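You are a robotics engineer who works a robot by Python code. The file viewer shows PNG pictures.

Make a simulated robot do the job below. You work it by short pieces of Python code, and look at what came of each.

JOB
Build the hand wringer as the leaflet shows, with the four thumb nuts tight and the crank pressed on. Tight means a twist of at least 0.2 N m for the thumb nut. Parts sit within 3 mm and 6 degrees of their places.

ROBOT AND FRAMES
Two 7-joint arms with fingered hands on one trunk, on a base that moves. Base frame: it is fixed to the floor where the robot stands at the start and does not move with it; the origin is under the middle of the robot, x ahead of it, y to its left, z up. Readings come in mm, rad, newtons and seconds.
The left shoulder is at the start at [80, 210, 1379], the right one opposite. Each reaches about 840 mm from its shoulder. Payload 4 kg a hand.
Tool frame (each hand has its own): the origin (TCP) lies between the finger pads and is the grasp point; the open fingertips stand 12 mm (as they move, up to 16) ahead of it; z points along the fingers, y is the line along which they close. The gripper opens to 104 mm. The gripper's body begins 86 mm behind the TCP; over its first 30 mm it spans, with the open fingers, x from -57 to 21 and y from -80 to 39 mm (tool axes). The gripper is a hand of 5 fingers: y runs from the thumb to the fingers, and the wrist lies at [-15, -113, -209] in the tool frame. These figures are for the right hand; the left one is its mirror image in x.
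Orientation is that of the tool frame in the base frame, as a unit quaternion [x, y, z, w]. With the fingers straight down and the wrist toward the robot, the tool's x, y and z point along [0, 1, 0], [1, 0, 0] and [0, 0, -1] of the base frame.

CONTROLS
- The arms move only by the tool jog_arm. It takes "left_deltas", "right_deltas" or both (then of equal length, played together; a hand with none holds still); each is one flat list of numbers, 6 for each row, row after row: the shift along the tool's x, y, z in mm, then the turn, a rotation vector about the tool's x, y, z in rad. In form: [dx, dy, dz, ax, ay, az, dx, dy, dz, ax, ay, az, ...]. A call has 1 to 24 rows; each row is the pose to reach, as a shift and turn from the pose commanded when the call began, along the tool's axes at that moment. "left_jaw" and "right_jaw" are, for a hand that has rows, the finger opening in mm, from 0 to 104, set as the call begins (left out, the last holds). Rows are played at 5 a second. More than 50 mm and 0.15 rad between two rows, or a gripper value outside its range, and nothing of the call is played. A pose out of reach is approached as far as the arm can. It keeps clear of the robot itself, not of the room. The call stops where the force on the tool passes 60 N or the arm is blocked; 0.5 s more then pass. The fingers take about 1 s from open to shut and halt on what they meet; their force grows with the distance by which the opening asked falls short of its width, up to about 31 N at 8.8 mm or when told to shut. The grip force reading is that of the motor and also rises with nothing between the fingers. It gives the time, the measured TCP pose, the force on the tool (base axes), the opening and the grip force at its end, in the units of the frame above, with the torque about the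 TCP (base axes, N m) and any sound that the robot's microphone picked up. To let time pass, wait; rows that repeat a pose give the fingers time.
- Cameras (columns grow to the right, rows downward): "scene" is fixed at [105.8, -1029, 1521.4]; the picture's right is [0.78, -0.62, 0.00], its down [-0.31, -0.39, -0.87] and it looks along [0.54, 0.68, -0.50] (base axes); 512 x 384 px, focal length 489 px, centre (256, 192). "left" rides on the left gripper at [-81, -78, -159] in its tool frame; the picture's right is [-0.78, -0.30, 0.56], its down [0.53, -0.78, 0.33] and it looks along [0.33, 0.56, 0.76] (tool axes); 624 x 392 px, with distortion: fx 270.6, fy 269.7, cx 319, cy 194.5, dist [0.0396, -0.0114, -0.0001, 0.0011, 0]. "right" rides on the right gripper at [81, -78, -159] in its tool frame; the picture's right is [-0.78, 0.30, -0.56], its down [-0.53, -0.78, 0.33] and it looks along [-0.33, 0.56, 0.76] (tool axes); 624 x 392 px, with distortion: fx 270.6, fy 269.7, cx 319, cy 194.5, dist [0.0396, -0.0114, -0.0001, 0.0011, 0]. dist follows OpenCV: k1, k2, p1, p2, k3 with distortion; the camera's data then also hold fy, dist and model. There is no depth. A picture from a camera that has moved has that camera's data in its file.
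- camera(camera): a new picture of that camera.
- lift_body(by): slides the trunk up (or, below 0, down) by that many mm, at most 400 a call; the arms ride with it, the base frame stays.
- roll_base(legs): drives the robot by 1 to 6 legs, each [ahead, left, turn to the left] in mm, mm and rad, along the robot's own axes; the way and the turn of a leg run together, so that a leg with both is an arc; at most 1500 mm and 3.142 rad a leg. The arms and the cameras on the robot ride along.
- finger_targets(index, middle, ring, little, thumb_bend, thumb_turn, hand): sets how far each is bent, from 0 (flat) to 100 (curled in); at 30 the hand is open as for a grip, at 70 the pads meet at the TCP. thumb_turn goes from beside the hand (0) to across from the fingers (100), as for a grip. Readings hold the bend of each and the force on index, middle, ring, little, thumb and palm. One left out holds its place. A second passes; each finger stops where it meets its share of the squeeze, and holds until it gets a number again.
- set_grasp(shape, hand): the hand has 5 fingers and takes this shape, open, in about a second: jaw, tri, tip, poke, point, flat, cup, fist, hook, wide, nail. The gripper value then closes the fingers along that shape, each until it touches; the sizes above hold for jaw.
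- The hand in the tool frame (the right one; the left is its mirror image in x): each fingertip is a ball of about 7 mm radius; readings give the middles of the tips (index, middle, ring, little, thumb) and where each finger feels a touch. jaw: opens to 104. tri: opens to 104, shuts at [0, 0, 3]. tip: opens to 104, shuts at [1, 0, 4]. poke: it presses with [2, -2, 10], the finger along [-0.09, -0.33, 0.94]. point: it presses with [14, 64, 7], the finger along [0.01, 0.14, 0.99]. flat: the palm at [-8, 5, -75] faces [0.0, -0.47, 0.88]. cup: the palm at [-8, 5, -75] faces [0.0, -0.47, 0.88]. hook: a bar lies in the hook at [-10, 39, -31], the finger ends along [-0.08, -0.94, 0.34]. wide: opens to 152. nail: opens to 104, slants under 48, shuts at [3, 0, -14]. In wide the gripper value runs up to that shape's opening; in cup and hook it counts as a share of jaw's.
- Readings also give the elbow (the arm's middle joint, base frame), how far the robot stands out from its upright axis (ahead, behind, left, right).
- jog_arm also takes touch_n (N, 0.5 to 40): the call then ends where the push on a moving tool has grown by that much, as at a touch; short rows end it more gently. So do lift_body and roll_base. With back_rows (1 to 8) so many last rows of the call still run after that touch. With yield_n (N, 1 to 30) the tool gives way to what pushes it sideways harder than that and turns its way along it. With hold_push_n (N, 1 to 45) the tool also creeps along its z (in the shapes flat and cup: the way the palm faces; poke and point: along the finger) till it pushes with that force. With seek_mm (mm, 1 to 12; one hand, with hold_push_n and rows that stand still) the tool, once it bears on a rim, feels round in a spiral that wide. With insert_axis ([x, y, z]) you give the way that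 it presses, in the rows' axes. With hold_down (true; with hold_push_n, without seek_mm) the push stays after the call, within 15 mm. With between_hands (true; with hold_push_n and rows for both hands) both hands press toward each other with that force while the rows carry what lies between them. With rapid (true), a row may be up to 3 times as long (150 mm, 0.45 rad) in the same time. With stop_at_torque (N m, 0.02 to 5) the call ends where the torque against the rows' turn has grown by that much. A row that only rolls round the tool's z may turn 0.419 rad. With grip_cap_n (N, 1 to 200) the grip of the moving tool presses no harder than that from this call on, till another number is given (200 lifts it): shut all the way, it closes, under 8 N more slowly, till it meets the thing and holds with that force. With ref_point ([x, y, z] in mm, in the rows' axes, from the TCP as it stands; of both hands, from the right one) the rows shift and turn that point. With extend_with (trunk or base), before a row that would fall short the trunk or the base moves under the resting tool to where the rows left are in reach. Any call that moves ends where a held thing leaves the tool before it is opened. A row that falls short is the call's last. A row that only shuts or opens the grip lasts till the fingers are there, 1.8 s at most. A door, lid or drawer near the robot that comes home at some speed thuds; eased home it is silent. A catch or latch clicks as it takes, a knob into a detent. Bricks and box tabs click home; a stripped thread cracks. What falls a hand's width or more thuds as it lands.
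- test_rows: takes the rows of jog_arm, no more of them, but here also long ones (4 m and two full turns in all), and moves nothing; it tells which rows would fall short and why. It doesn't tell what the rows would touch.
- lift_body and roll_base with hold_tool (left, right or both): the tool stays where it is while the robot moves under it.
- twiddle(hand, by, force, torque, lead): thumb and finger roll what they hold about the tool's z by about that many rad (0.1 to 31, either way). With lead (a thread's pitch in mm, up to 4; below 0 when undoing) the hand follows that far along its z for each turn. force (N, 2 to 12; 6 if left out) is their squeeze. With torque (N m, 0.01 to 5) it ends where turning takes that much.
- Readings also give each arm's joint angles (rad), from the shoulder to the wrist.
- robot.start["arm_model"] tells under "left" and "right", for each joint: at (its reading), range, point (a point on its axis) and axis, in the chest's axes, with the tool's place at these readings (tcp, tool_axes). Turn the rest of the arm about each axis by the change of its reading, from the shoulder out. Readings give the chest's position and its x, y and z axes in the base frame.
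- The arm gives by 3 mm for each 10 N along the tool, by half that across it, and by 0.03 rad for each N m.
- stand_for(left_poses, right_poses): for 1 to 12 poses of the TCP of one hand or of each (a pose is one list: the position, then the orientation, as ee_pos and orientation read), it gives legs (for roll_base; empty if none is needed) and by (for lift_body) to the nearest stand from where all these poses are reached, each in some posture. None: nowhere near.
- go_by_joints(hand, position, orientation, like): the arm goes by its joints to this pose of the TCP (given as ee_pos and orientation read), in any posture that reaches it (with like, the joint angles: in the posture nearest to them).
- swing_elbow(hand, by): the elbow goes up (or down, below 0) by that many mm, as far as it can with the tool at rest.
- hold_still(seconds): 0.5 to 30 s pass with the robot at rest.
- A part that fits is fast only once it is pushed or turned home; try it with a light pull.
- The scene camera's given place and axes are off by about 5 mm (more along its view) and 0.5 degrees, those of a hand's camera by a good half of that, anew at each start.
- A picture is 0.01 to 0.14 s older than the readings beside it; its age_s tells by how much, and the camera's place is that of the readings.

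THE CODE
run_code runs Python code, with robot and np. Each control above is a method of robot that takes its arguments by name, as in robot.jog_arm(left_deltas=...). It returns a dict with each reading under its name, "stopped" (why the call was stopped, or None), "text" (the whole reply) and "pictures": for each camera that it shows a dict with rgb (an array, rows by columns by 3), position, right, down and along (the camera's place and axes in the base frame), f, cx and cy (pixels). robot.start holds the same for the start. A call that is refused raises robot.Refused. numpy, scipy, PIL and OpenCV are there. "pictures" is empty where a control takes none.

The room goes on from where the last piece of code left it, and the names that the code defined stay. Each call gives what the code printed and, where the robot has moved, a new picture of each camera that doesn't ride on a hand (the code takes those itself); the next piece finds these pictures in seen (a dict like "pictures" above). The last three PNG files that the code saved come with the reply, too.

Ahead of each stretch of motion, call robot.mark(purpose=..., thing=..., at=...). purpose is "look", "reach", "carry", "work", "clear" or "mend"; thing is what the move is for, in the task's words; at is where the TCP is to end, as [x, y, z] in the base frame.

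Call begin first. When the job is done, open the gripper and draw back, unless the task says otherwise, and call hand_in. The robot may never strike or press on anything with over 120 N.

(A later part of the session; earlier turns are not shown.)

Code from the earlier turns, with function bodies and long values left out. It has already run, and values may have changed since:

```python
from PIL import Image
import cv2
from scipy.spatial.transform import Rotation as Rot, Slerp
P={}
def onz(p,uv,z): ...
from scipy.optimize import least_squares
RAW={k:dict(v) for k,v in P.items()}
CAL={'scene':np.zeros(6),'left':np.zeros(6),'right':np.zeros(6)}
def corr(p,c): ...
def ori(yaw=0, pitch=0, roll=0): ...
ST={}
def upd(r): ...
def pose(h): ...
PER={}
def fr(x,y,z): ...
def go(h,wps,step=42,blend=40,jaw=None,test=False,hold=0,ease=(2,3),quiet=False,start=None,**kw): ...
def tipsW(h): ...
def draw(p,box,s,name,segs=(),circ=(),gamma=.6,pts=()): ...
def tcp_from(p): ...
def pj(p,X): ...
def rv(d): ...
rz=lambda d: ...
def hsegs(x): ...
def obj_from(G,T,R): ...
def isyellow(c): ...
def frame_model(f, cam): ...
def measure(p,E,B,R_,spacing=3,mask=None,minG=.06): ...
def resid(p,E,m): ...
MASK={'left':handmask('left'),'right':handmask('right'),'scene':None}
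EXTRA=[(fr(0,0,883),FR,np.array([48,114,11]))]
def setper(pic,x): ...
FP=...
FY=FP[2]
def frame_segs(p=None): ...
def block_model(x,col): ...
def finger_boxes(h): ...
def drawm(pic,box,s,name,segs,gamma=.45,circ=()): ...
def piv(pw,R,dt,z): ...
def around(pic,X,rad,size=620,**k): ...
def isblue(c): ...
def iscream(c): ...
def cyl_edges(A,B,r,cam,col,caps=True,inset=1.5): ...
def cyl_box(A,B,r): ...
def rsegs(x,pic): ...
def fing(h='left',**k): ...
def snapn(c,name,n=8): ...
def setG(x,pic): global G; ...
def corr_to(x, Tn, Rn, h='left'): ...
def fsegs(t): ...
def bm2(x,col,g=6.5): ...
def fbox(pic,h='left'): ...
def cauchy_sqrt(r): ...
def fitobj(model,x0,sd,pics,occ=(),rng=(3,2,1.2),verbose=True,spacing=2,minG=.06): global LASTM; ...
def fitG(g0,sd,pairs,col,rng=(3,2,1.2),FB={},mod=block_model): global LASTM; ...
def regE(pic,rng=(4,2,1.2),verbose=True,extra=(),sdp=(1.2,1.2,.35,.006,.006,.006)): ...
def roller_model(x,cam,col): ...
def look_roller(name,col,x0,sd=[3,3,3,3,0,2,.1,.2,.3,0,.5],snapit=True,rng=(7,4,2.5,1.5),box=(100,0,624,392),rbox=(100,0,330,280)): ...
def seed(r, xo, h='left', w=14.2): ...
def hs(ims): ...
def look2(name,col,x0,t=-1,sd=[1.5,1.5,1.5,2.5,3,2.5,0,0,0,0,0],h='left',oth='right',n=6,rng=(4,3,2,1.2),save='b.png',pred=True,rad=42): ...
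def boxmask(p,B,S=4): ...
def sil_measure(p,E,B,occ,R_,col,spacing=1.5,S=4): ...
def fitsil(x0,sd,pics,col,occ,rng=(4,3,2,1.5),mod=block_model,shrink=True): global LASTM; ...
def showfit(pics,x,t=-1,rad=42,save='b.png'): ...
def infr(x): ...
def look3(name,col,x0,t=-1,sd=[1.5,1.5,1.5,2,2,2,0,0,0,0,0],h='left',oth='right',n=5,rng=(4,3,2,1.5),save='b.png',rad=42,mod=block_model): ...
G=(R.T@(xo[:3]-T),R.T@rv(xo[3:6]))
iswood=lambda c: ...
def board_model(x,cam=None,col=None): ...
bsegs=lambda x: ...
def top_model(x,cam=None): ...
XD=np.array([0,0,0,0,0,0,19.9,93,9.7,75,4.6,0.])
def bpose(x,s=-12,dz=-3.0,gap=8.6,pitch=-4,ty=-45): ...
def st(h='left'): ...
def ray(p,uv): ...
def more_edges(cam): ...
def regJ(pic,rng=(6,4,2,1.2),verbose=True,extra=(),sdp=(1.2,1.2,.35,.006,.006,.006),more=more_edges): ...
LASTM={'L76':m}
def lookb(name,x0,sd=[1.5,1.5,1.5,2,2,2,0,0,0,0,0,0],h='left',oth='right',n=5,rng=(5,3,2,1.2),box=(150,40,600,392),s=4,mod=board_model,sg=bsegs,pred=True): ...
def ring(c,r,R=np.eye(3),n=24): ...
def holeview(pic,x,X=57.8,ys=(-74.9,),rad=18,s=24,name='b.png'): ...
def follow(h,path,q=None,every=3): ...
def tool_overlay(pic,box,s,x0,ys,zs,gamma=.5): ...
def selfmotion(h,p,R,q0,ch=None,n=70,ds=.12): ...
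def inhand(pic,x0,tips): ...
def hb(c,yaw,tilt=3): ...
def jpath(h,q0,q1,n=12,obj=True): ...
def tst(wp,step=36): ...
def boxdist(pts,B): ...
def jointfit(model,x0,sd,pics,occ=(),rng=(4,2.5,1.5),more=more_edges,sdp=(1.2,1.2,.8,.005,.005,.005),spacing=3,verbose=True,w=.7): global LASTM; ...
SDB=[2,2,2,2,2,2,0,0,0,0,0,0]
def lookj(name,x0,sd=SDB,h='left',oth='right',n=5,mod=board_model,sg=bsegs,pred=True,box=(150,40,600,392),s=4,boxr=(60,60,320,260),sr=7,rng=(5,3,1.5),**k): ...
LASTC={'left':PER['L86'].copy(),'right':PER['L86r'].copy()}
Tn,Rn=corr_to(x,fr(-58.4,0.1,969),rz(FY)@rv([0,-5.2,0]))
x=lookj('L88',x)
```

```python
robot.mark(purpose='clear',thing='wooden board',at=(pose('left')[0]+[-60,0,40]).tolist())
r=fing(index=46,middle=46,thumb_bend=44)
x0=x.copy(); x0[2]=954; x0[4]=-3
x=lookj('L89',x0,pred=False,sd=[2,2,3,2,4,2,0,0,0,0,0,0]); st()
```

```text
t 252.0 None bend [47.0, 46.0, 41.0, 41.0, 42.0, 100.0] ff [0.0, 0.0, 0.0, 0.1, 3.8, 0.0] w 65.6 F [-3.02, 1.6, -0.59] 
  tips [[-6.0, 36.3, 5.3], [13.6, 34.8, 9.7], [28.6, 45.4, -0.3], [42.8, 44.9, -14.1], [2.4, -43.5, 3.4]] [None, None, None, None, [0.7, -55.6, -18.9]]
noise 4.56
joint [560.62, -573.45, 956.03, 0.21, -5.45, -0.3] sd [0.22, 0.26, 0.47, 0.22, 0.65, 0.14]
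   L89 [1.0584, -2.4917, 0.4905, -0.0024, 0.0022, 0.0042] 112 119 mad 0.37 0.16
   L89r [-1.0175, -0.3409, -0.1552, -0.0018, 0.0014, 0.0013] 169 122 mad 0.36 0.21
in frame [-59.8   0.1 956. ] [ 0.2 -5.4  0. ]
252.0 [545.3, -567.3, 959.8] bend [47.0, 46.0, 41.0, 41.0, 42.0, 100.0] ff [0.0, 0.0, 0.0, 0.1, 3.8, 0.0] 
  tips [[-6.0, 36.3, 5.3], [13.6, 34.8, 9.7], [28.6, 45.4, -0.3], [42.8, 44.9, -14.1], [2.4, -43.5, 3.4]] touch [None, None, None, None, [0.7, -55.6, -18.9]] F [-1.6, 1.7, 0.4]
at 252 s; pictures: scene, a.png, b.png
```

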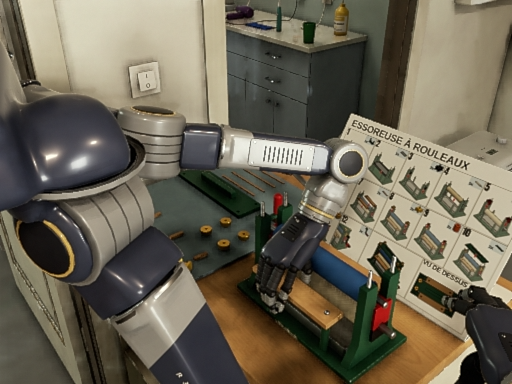

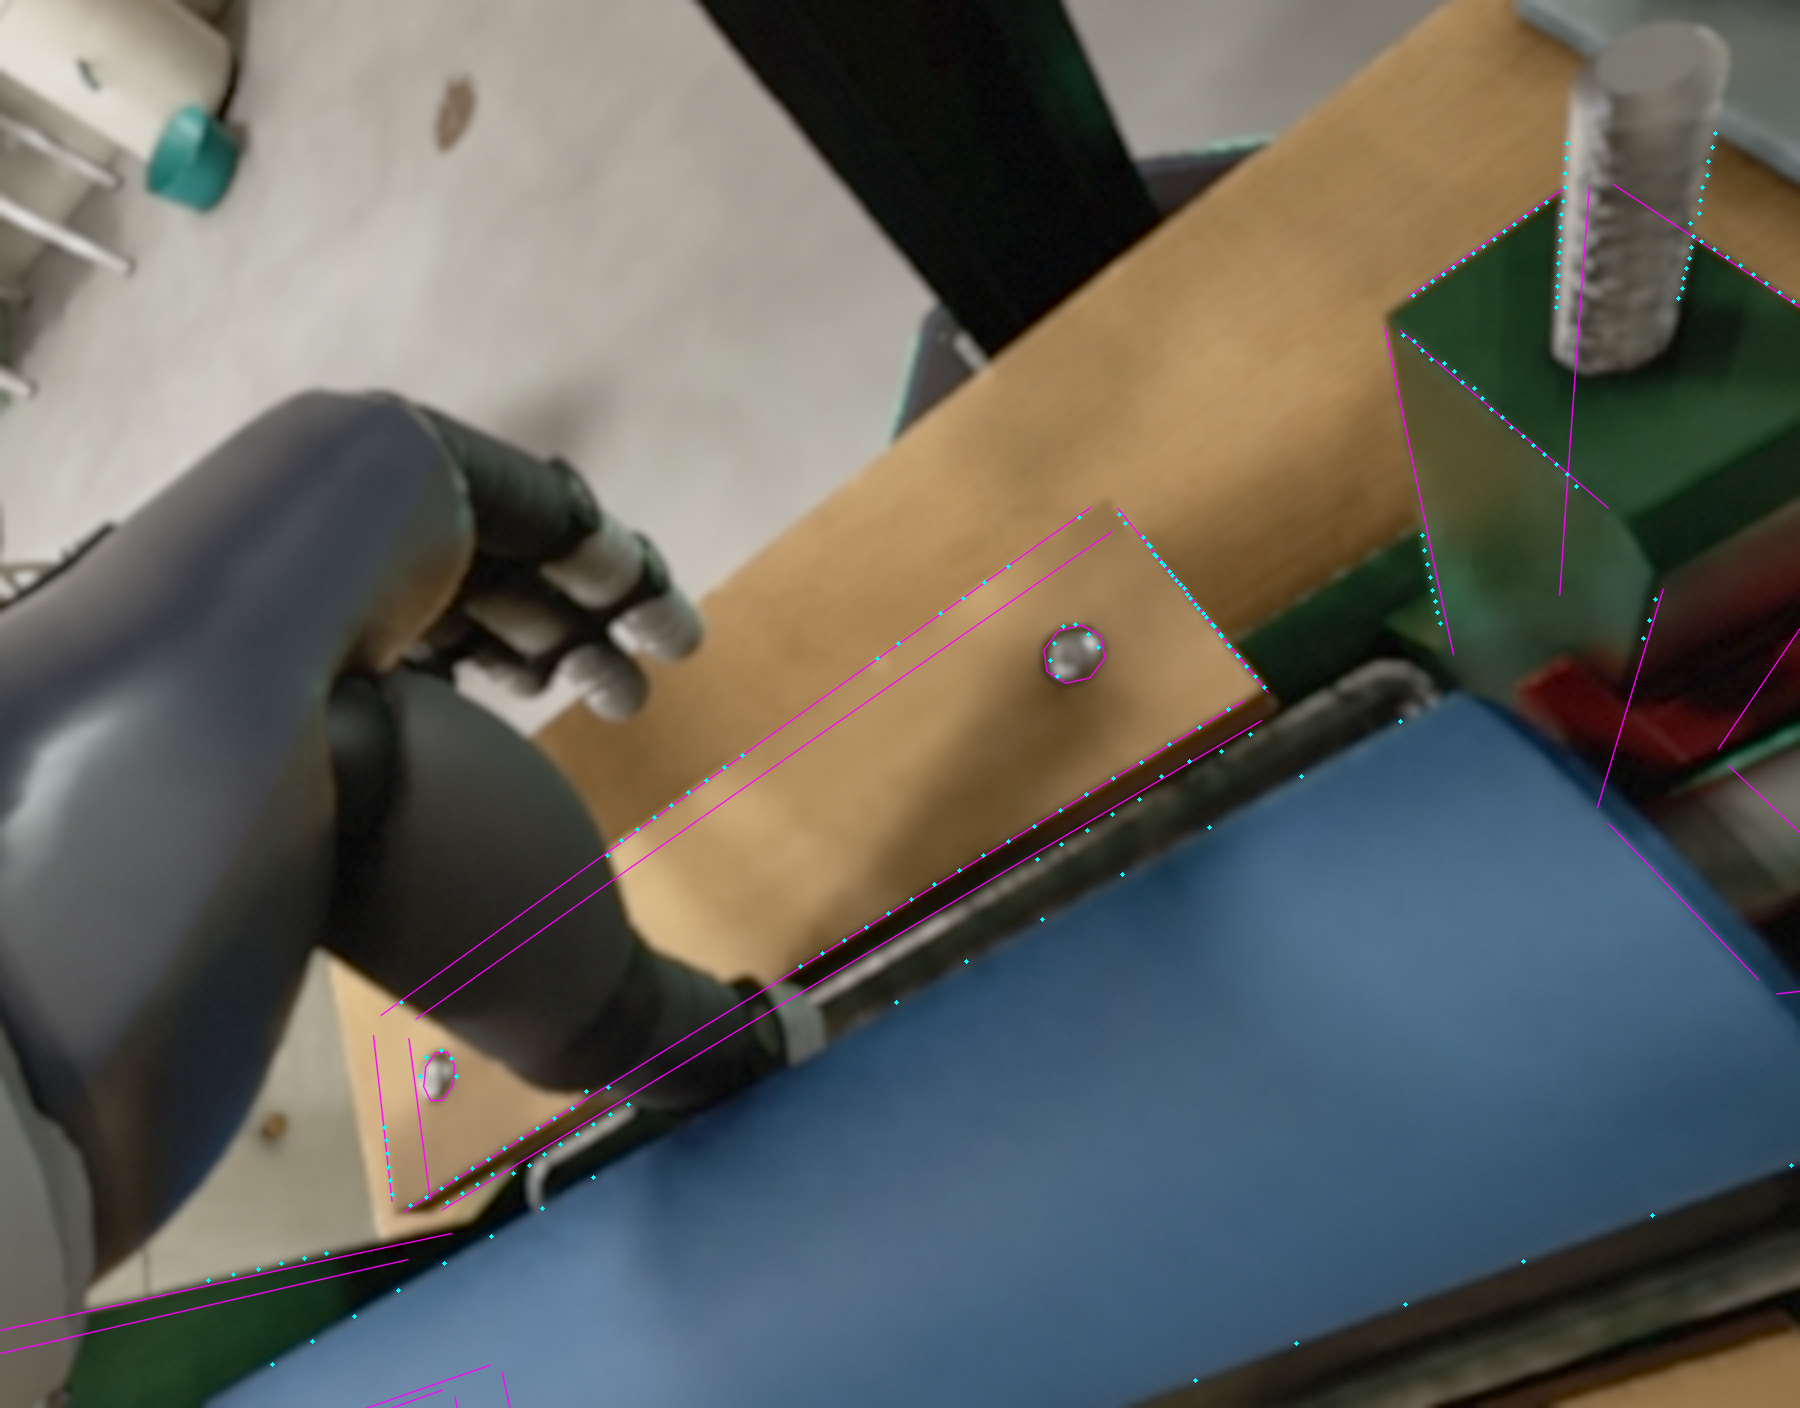

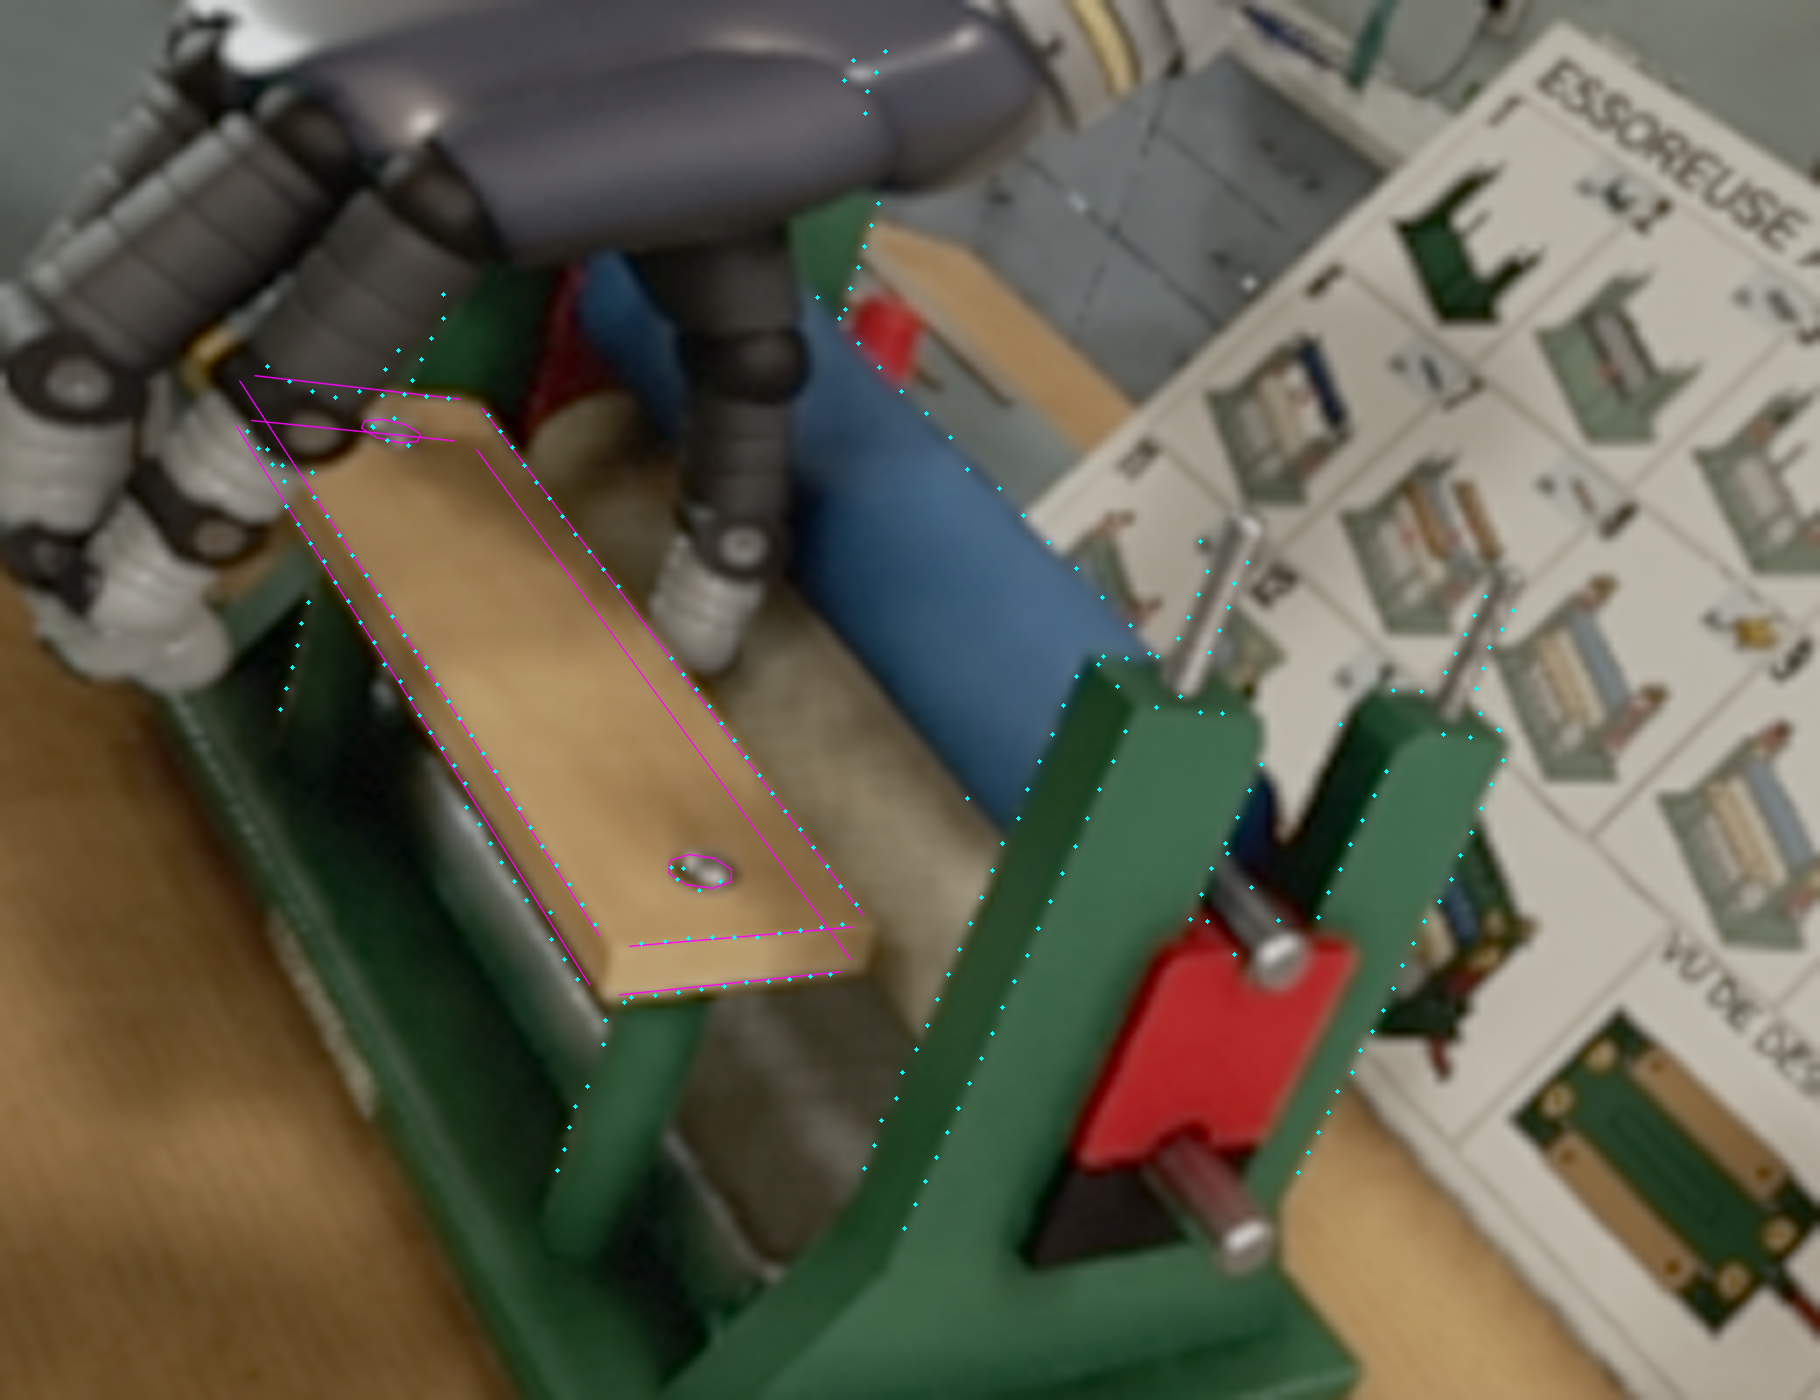

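```python
ims=[]
for pic in('L76r','L86r'):
    u=np.ravel(pj(P[pic],fr(-57.8,-74.9,948))).round().astype(int); box=(u[0]-16,u[1]-16,u[0]+16,u[1]+16)
    ims+=[draw(P[pic],box,15,None,gamma=.5),draw(P[pic],box,15,None,gamma=.5,segs=[ring(fr(-57.8,-74.9,943),7),ring(fr(-57.8,-74.9,957.5),3)])]
row1=np.concatenate(ims,1); ims=[]
for pic in('L76r','L86r'):
    u=np.ravel(pj(P[pic],fr(-57.8,-74.9,948))).round().astype(int); box=(u[0]-16,u[1]-16,u[0]+16,u[1]+16)
    ims+=[draw(P[pic],box,15,None,gamma=.5,segs=[ring(fr(-57.8,-74.9,945),7)]),draw(P[pic],box,15,None,gamma=.5,segs=[ring(fr(-57.8,-74.9,946.5),7)])]
Image.fromarray(np.concatenate([row1,np.concatenate(ims,1)],0)).save('a.png')
# frame shift between right pictures, raw
def shift(a,b,box):
    g=lambda k:cv2.cvtColor(RAW[k]['rgb'][box[1]:box[3],box[0]:box[2]].astype(np.float32),cv2.COLOR_RGB2GRAY)
    W=np.eye(2,3,dtype=np.float32); cv2.findTransformECC(g(a),g(b),W,cv2.MOTION_TRANSLATION,(3,100,1e-6),None,1); return W[:,2].round(2)
for b in('L86r','L87r','L88r','L89r'): print(b,'frame',shift('L76r',b,(185,150,280,280)),'leaflet',shift('L76r',b,(280,80,350,170)),RAW[b]['position'])
```

```text
L86r frame [0.01 0.2 ] leaflet [0.05 0.07] [ 403.9 -918.  1150.2]
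L87r frame [0.08 0.18] leaflet [0.04 0.11] [ 403.7 -918.1 1150. ]
L88r frame [0.25 0.2 ] leaflet [0.07 0.18] [ 402.8 -917.  1151.3]
L89r frame [0.14 0.03] leaflet [-0.05 -0.04] [ 404.7 -918.6 1150.6]
at 252 s; pictures: a.png
```

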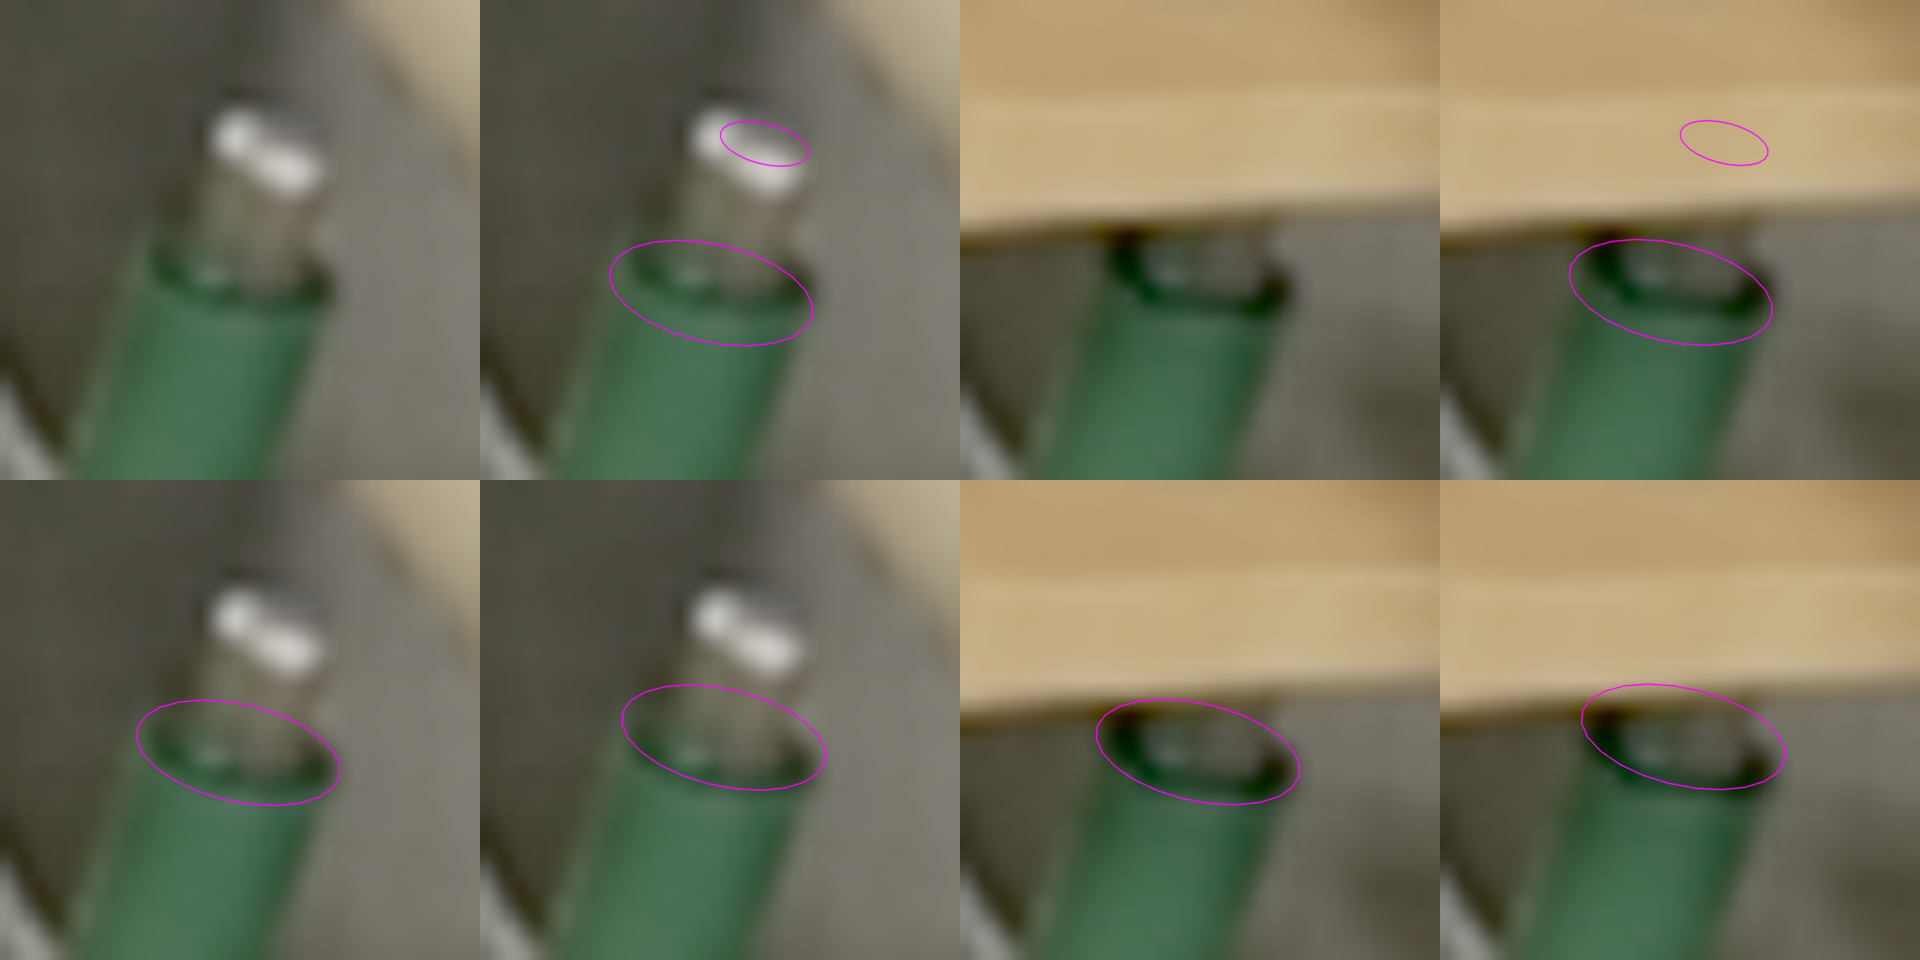

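```python
for pic,uv in(('L80',(1583/3,385/3)),('L85',(200+1422/5,130+818/5))): print(onz(P[pic],uv,896))
```

```text
[ 482.12653168 -318.79493441  896.        ]
[ 483.00451982 -318.89607035  896.        ]
at 252 s; pictures: none, as the robot has not moved
```

```python
ymodel=lambda x,cam=None: block_model(x,isyellow)
xy2=np.array([482.5,-318.8,868,0,0,28,18.5,20.5,14.2,12.9,8.9])
xy2=fitobj(ymodel,xy2,[2,2,.5,0,0,5,1,1,.5,.5,.5],['L80','L85'],[],rng=(6,4,2,1.2))
ims=[]
for pic in('L80','L85'):
    u=np.ravel(pj(P[pic],xy2[:3]+[0,0,10])).round().astype(int); ims.append(drawm(pic,(u[0]-65,u[1]-55,min(624,u[0]+65),u[1]+55),7,None,hsegs(xy2),gamma=.6))
Image.fromarray(hs(ims)).save('a.png')
```

```text
fit [482.96, -318.94, 867.58, 0.0, 0.0, 26.81, 18.63, 19.67, 14.34, 13.04, 8.66] sd [0.08, 0.05, 0.26, 0.13, 0.27, 0.07, 0.05, 0.07, 0.07] {'L80': 147, 'L85': 111}
at 252 s; pictures: a.png
```

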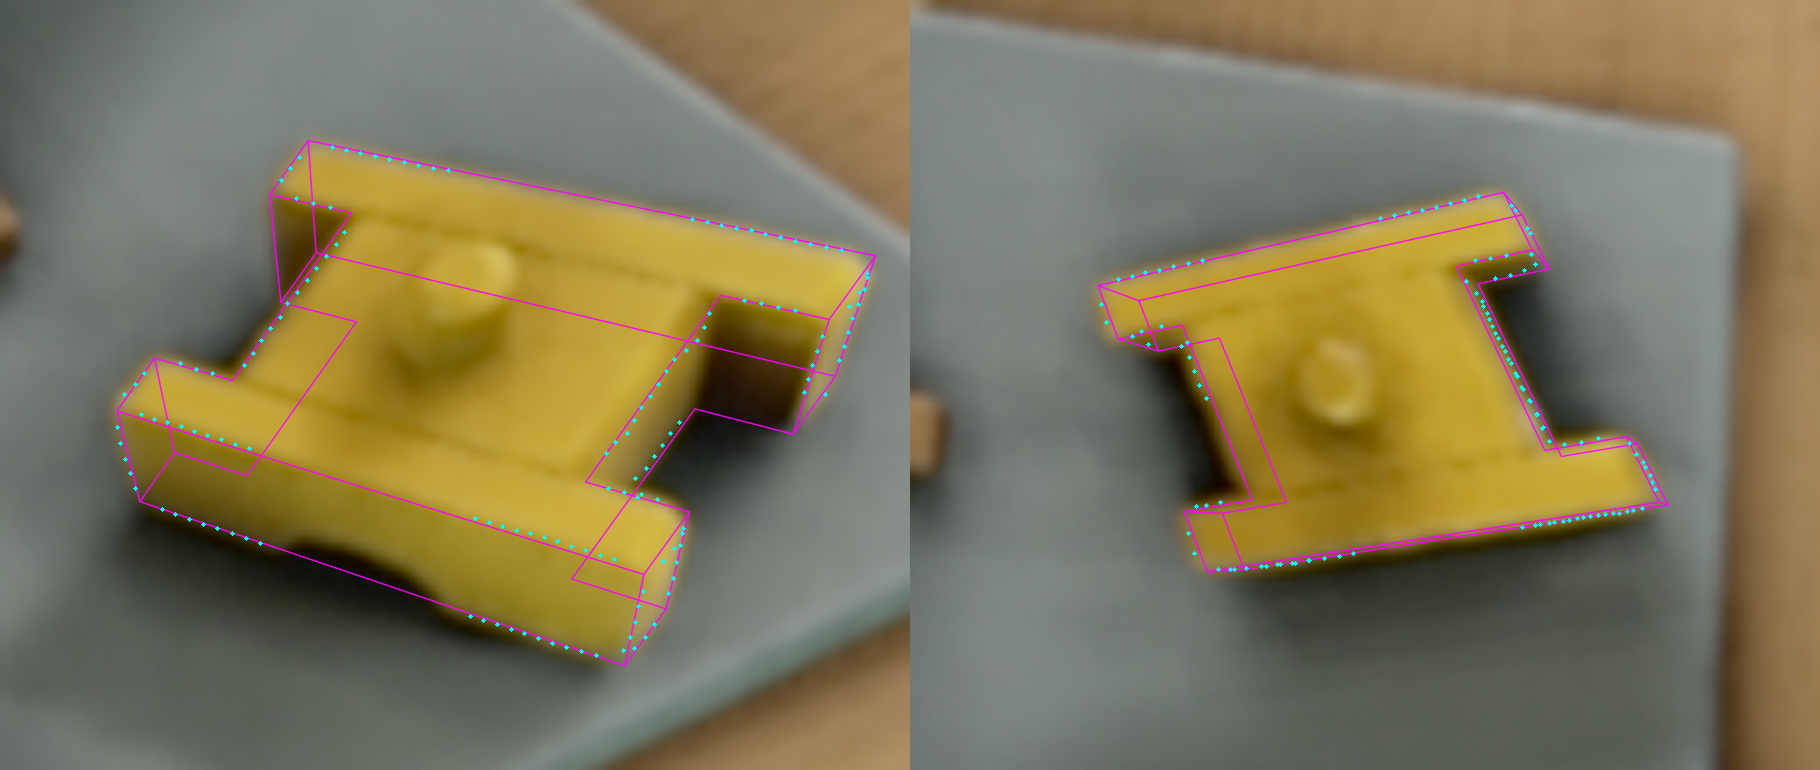

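```python
T,R=pose('left')
Ry=ori(xy2[5]-90,0,0); Ty=xy2[:3]*[1,1,0]+[0,0,879.5+3.4]-Ry@np.array([2,1.5,0]); print(Ty)
wp0=[(T+[-1.2,0,13],R,5),(T+[-22,0,30],R)]
wp=[(np.array([480,-560,1000.]),ori(-172,-3,0),25),(np.array([470,-480,1000.]),ori(-135,0,0),40),(Ty+[0,-35,85],ori(-80,0,0),35),(Ty+[0,0,38],Ry)]
r=tst(wp0+wp)
if 'every row' in r['text']:
    r=go('left',wp0,step=10,ease=(2,0),touch_n=8); st()
    if not r['stopped']:
        robot.mark(purpose='reach',thing='yellow block',at=Ty.tolist())
        r=go('left',wp,step=40,ease=(2,4),jaw=52); st(); print(ST['left_joint angles'])
        snapn('left','L90',5); snapn('right','L90r',6)
        x=fitobj(ymodel,xy2,[2,2,.5,0,0,3,0,0,0,0,0],['L90'],finger_boxes('left'),rng=(6,4,2,1.2))
        T,R=tcp_from(P['L90']); print(((T+np.array(ST['left_fingertips'])@R.T-x[:3])@rz(x[5])).round(1))
        drawm('L90',(200,130,560,392),5,'a.png',hsegs(x),circ=[(t,7) for t in tipsW('left')],gamma=.7)
        xbn=jointfit(board_model,np.r_[fr(-58.8,0,956),0,-4,FY,XD[6:]],[1,.5,2,1,4,.5,0,0,0,0,0,0],['L90r'])
        drawm('L90r',(60,60,320,260),7,'b.png',bsegs(xbn),gamma=.6);
```

```text
[ 480.50060145 -318.49962236  882.9       ]
every row is in reach
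t 254.1 stopped: None
  left pos [520.9, -565.7, 991.9] F [0.5, 0.7, 0.2] T [-0.02, 0.01, 0.0] w 68.9 gf 0.1 ff [0.0, 0.1, 0.0, 0.0, 0.0, 0.0] elbow [345.2, -471.4, 1262.7]
  err [-2.4  1.6  2.1] [-0.08  0.08 -0.17]
254.1 [520.9, -565.7, 991.9] bend [46.0, 46.0, 41.0, 41.0, 40.0, 100.0] ff [0.0, 0.1, 0.0, 0.0, 0.0, 0.0] 
  tips [[-5.5, 38.1, 4.3], [11.5, 38.1, 4.3], [28.6, 45.4, -0.3], [42.8, 44.9, -14.1], [4.1, -44.8, 3.0]] touch [None, None, None, None, [0.7, -55.6, -18.9]] F [0.5, 0.7, 0.2]
t 258.4 stopped: None
  left pos [481.5, -319.4, 921.7] F [0.4, 0.2, -0.2] T [-0.03, -0.02, -0.01] w 51.4 gf 0.1 ff [0.1, 0.1, 0.0, 0.0, 0.0, 0.0] elbow [342.6, -470.7, 1236.7]
  err [ 1.  -0.9  0.8] [-0.3   0.28  0.02]
258.4 [481.5, -319.4, 921.7] bend [50.0, 50.0, 50.0, 50.0, 50.0, 100.0] ff [0.1, 0.1, 0.0, 0.0, 0.0, 0.0] 
  tips [[-5.7, 33.2, 2.9], [10.5, 33.1, 4.0], [27.6, 33.6, 0.3], [42.0, 36.5, -11.7], [0.8, -33.4, 3.2]] touch [None, None, None, None, [0.7, -55.6, -18.9]] F [0.4, 0.2, -0.2]
[-1.11, 1.445, 2.145, 2.128, -0.642, -1.609, -2.334]
fit [484.36, -318.57, 867.25, 0.0, 0.0, 26.87, 18.63, 19.67, 14.34, 13.04, 8.66] sd [0.26, 0.15, 0.45, 0.39] {'L90': 70}
[[ -7.8 -33.4  50.4]
 [  8.4 -33.3  49.2]
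 [ 25.5 -33.8  52.8]
 [ 40.  -36.7  64.7]
 [ -1.2  33.2  50. ]]
joint [561.9, -573.62, 955.4, 0.05, -0.25, -0.37] sd [0.43, 0.48, 0.63, 0.26, 0.86, 0.25]
   L90r [-1.6714, -0.7258, 0.0792, 0.0003, -0.001, 0.0001] 233 124 mad 0.3 0.1
in frame [-58.6  -0.  955.4] [ 0.1 -0.2 -0.1]
at 258 s; pictures: scene, a.png, b.png
```

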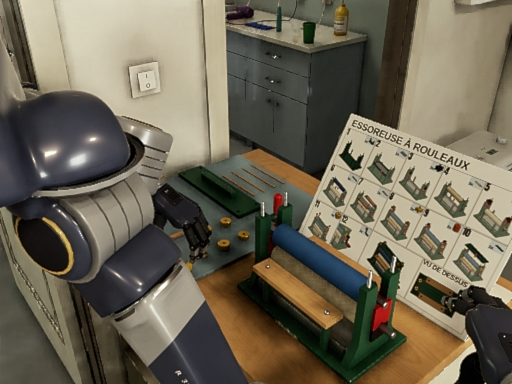

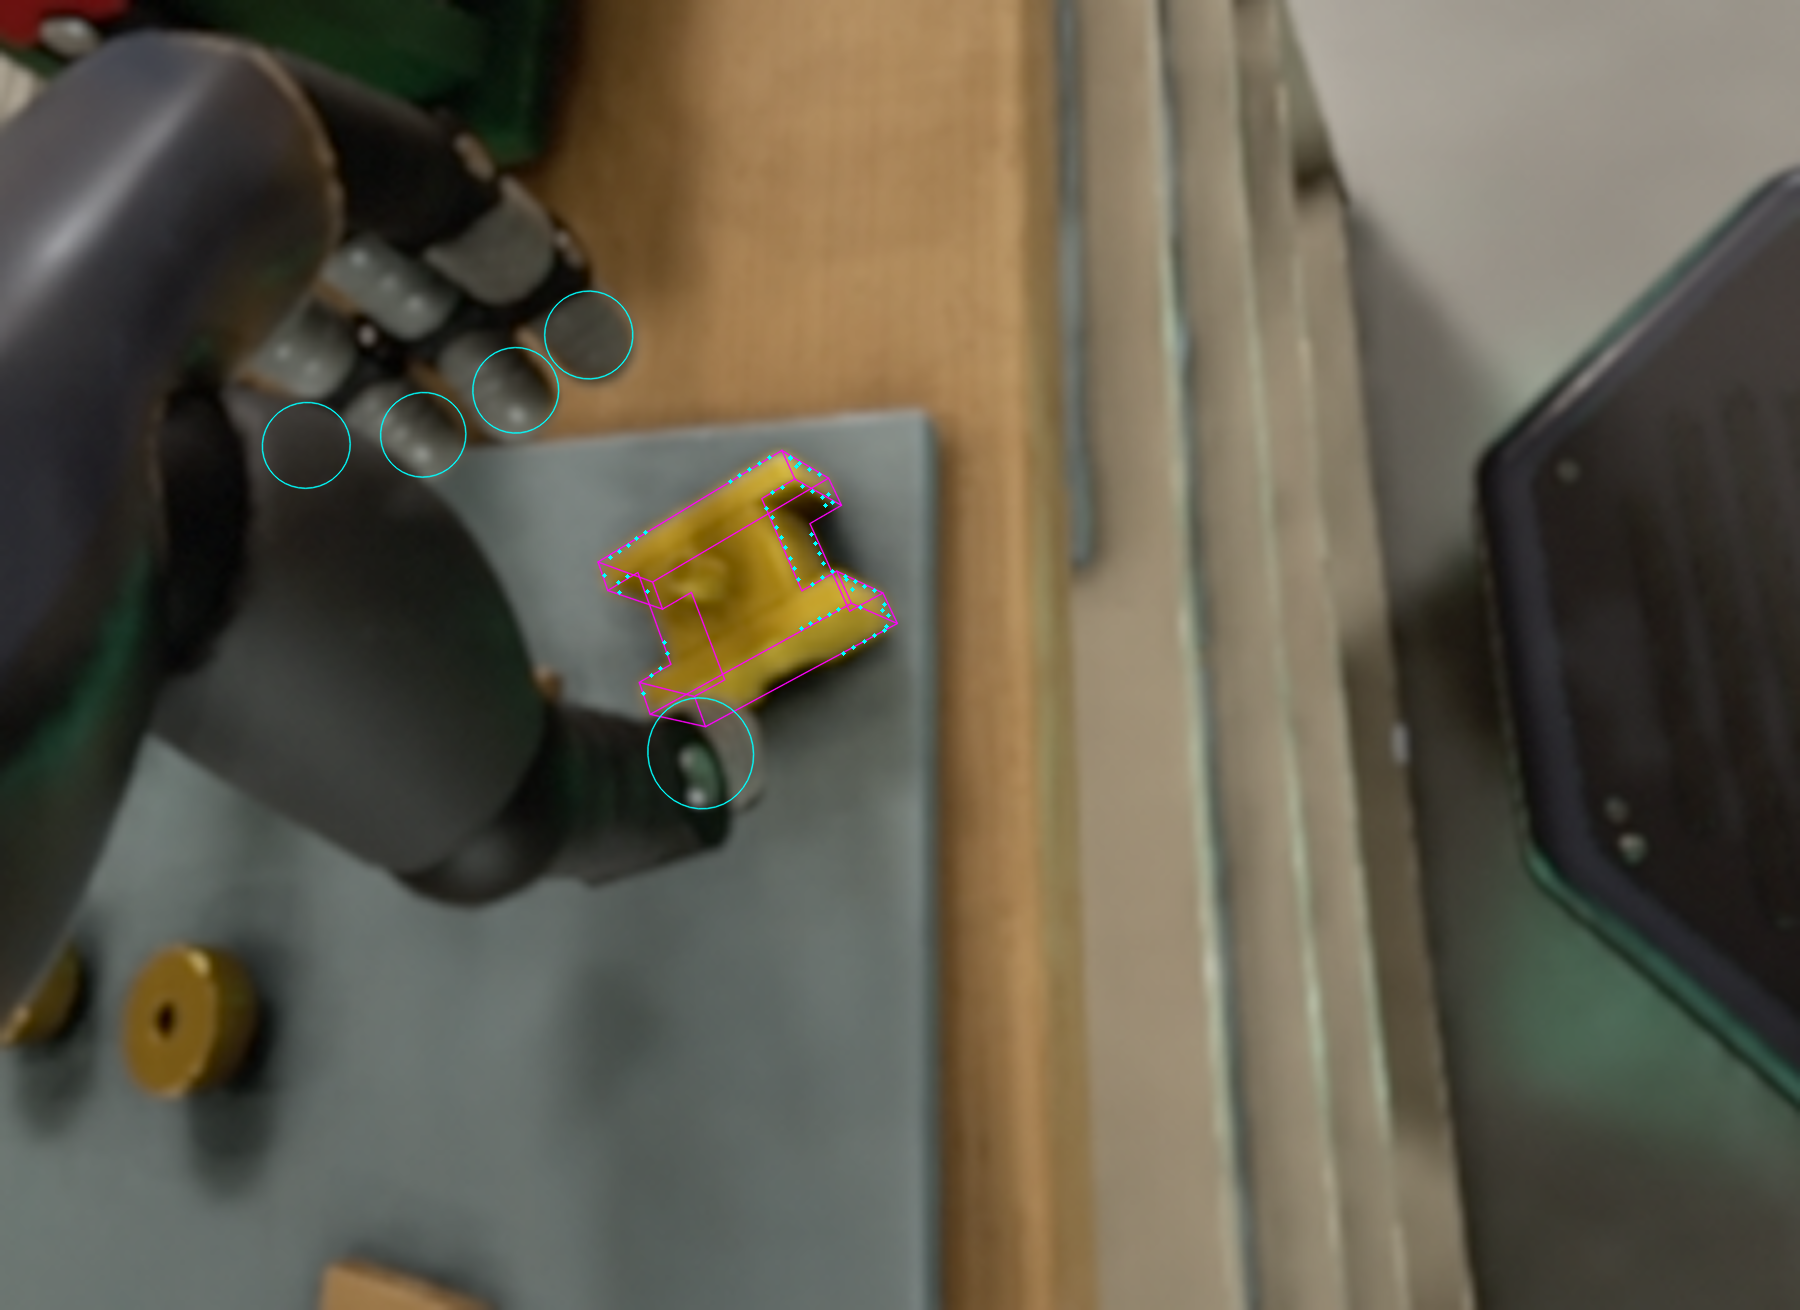

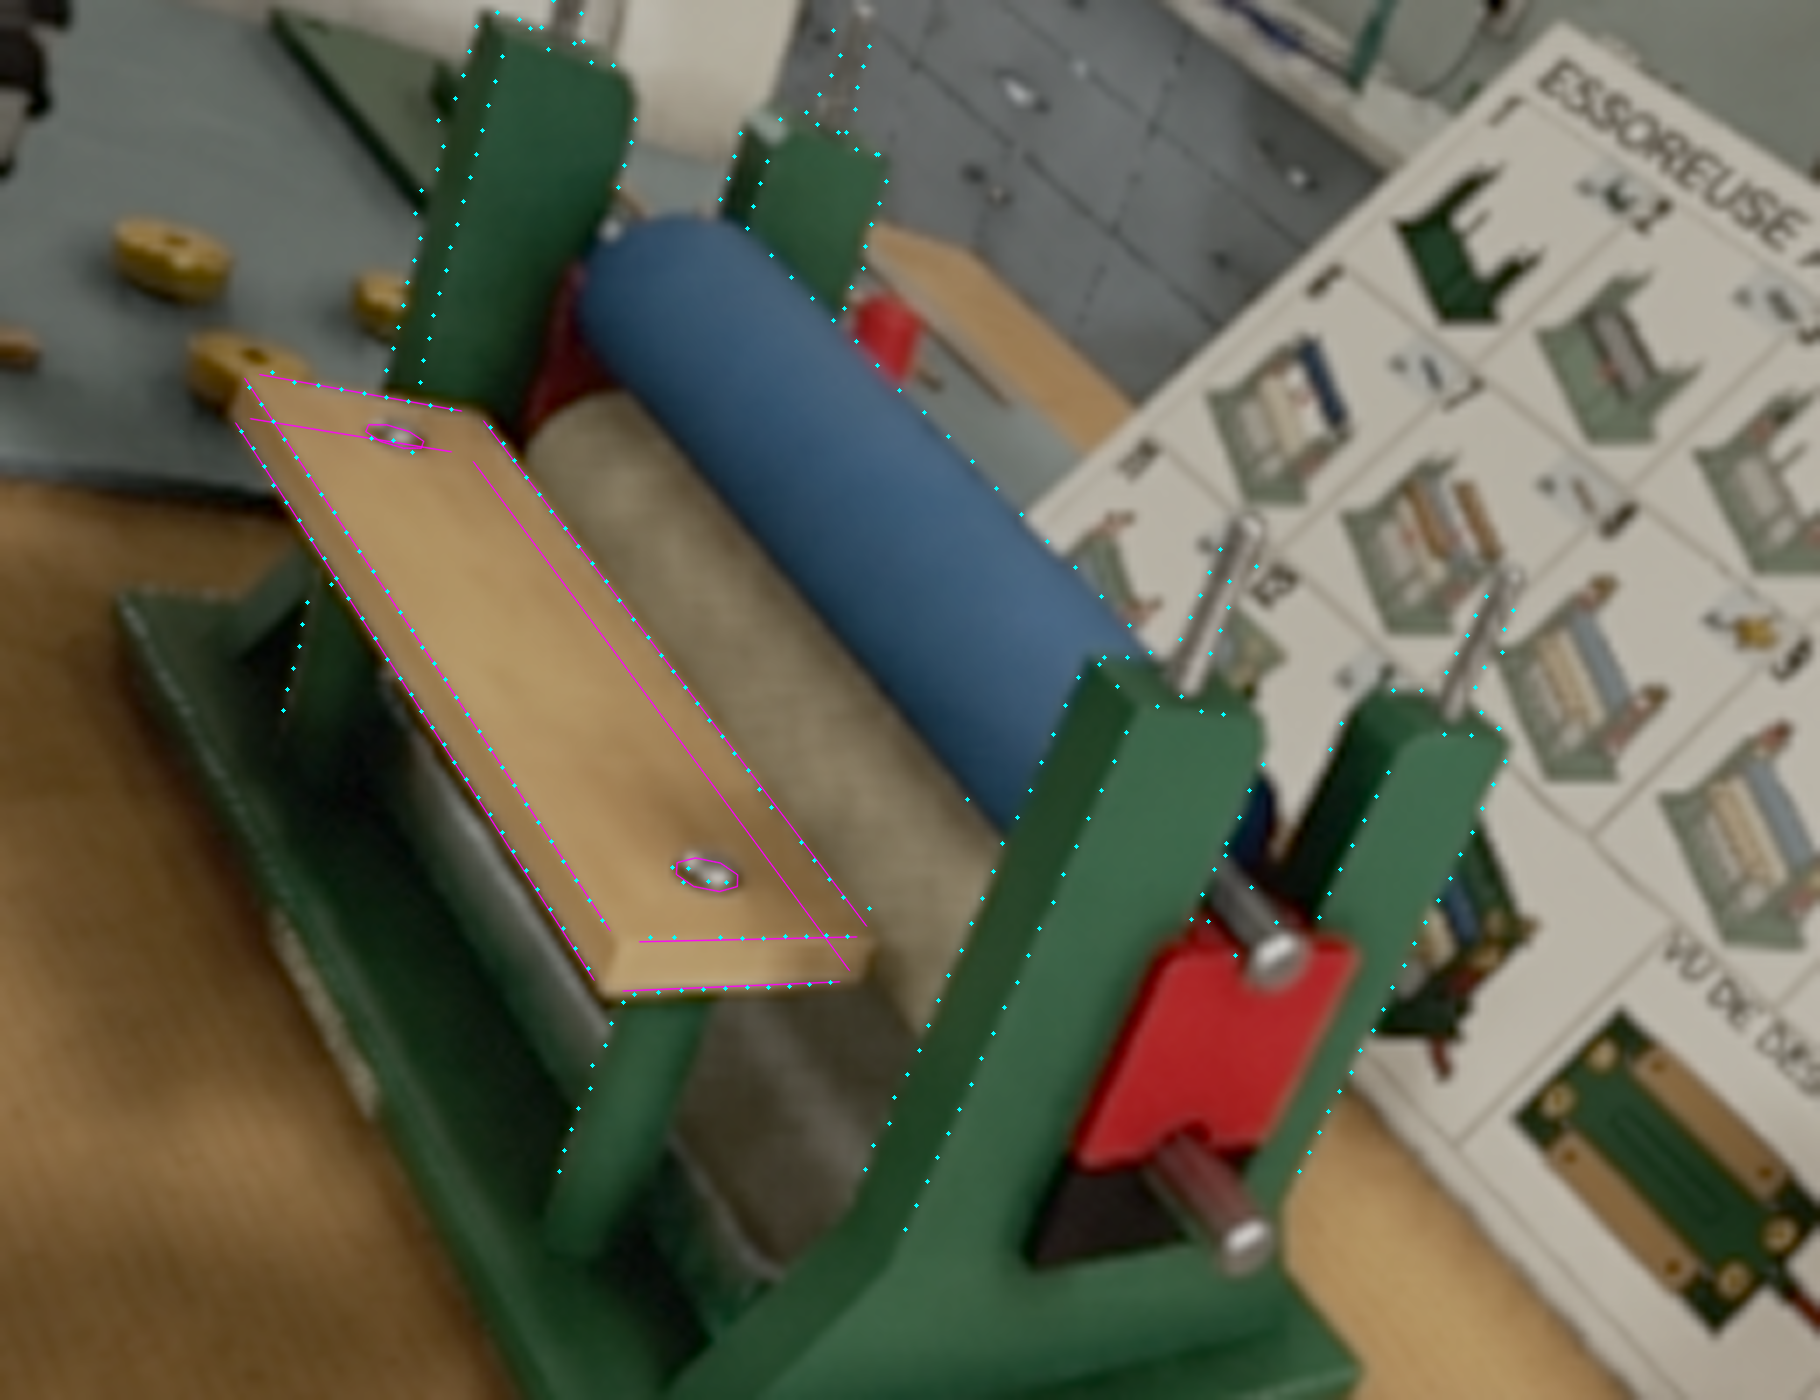

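```python
xy2=x.copy(); T,R=pose('left')
r=go('left',[(T+[0,0,-38],R)],step=14,touch_n=4)
r=fing(index=70,middle=70,thumb_bend=70)
x0=seed(r,xy2); snapn('left','L91',5)
x=fitobj(ymodel,x0,[2,2,1,2,2,4,0,0,0,0,0],['L91'],finger_boxes('left'),rng=(6,4,2,1.2))
T,R=tcp_from(P['L91']); print(((T+np.array(ST['left_fingertips'])@R.T-x[:3])@rv(x[3:6])).round(1))
drawm('L91',(270,170,400,320),9,'a.png',hsegs(x),gamma=.7);
```

```text
t 260.7 stopped: None
  left pos [481.2, -319.3, 880.5] F [1.0, 0.4, 0.6] T [0.0, -0.01, 0.01] w 51.4 gf 0.1 ff [0.1, 0.0, 0.2, 0.0, 0.0, 0.0] elbow [347.8, -466.8, 1216.9]
  err [-0.3  0.1 -3.2] [ 0.11  0.03 -0.11]
t 262.0 None bend [53.0, 55.0, 50.0, 50.0, 72.0, 100.0] ff [5.4, 16.4, 0.0, 0.1, 13.1, 0.1] w 21.2 F [-0.55, -1.13, 4.79] 
  tips [[-7.0, 25.9, 6.7], [13.2, 22.8, 8.9], [27.6, 33.6, 0.3], [42.0, 36.5, -11.7], [-3.3, -9.8, 3.4]] [[-7.0, 22.5, 6.4], [11.4, 21.2, 12.8], None, None, [-1.9, -7.1, 3.9]]
noise 5.43
fit [486.76, -323.94, 867.71, 4.52, 0.6, 35.52, 18.63, 19.67, 14.34, 13.04, 8.66] sd [0.57, 0.29, 0.76, 0.83, 0.83, 0.49] {'L91': 49}
[[-11.9 -16.9  11.7]
 [  8.5 -17.2   9.1]
 [ 21.2 -29.3  18.5]
 [ 35.2 -33.4  30.6]
 [ -2.7  17.9  11.8]]
at 262 s; pictures: scene, a.png
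```

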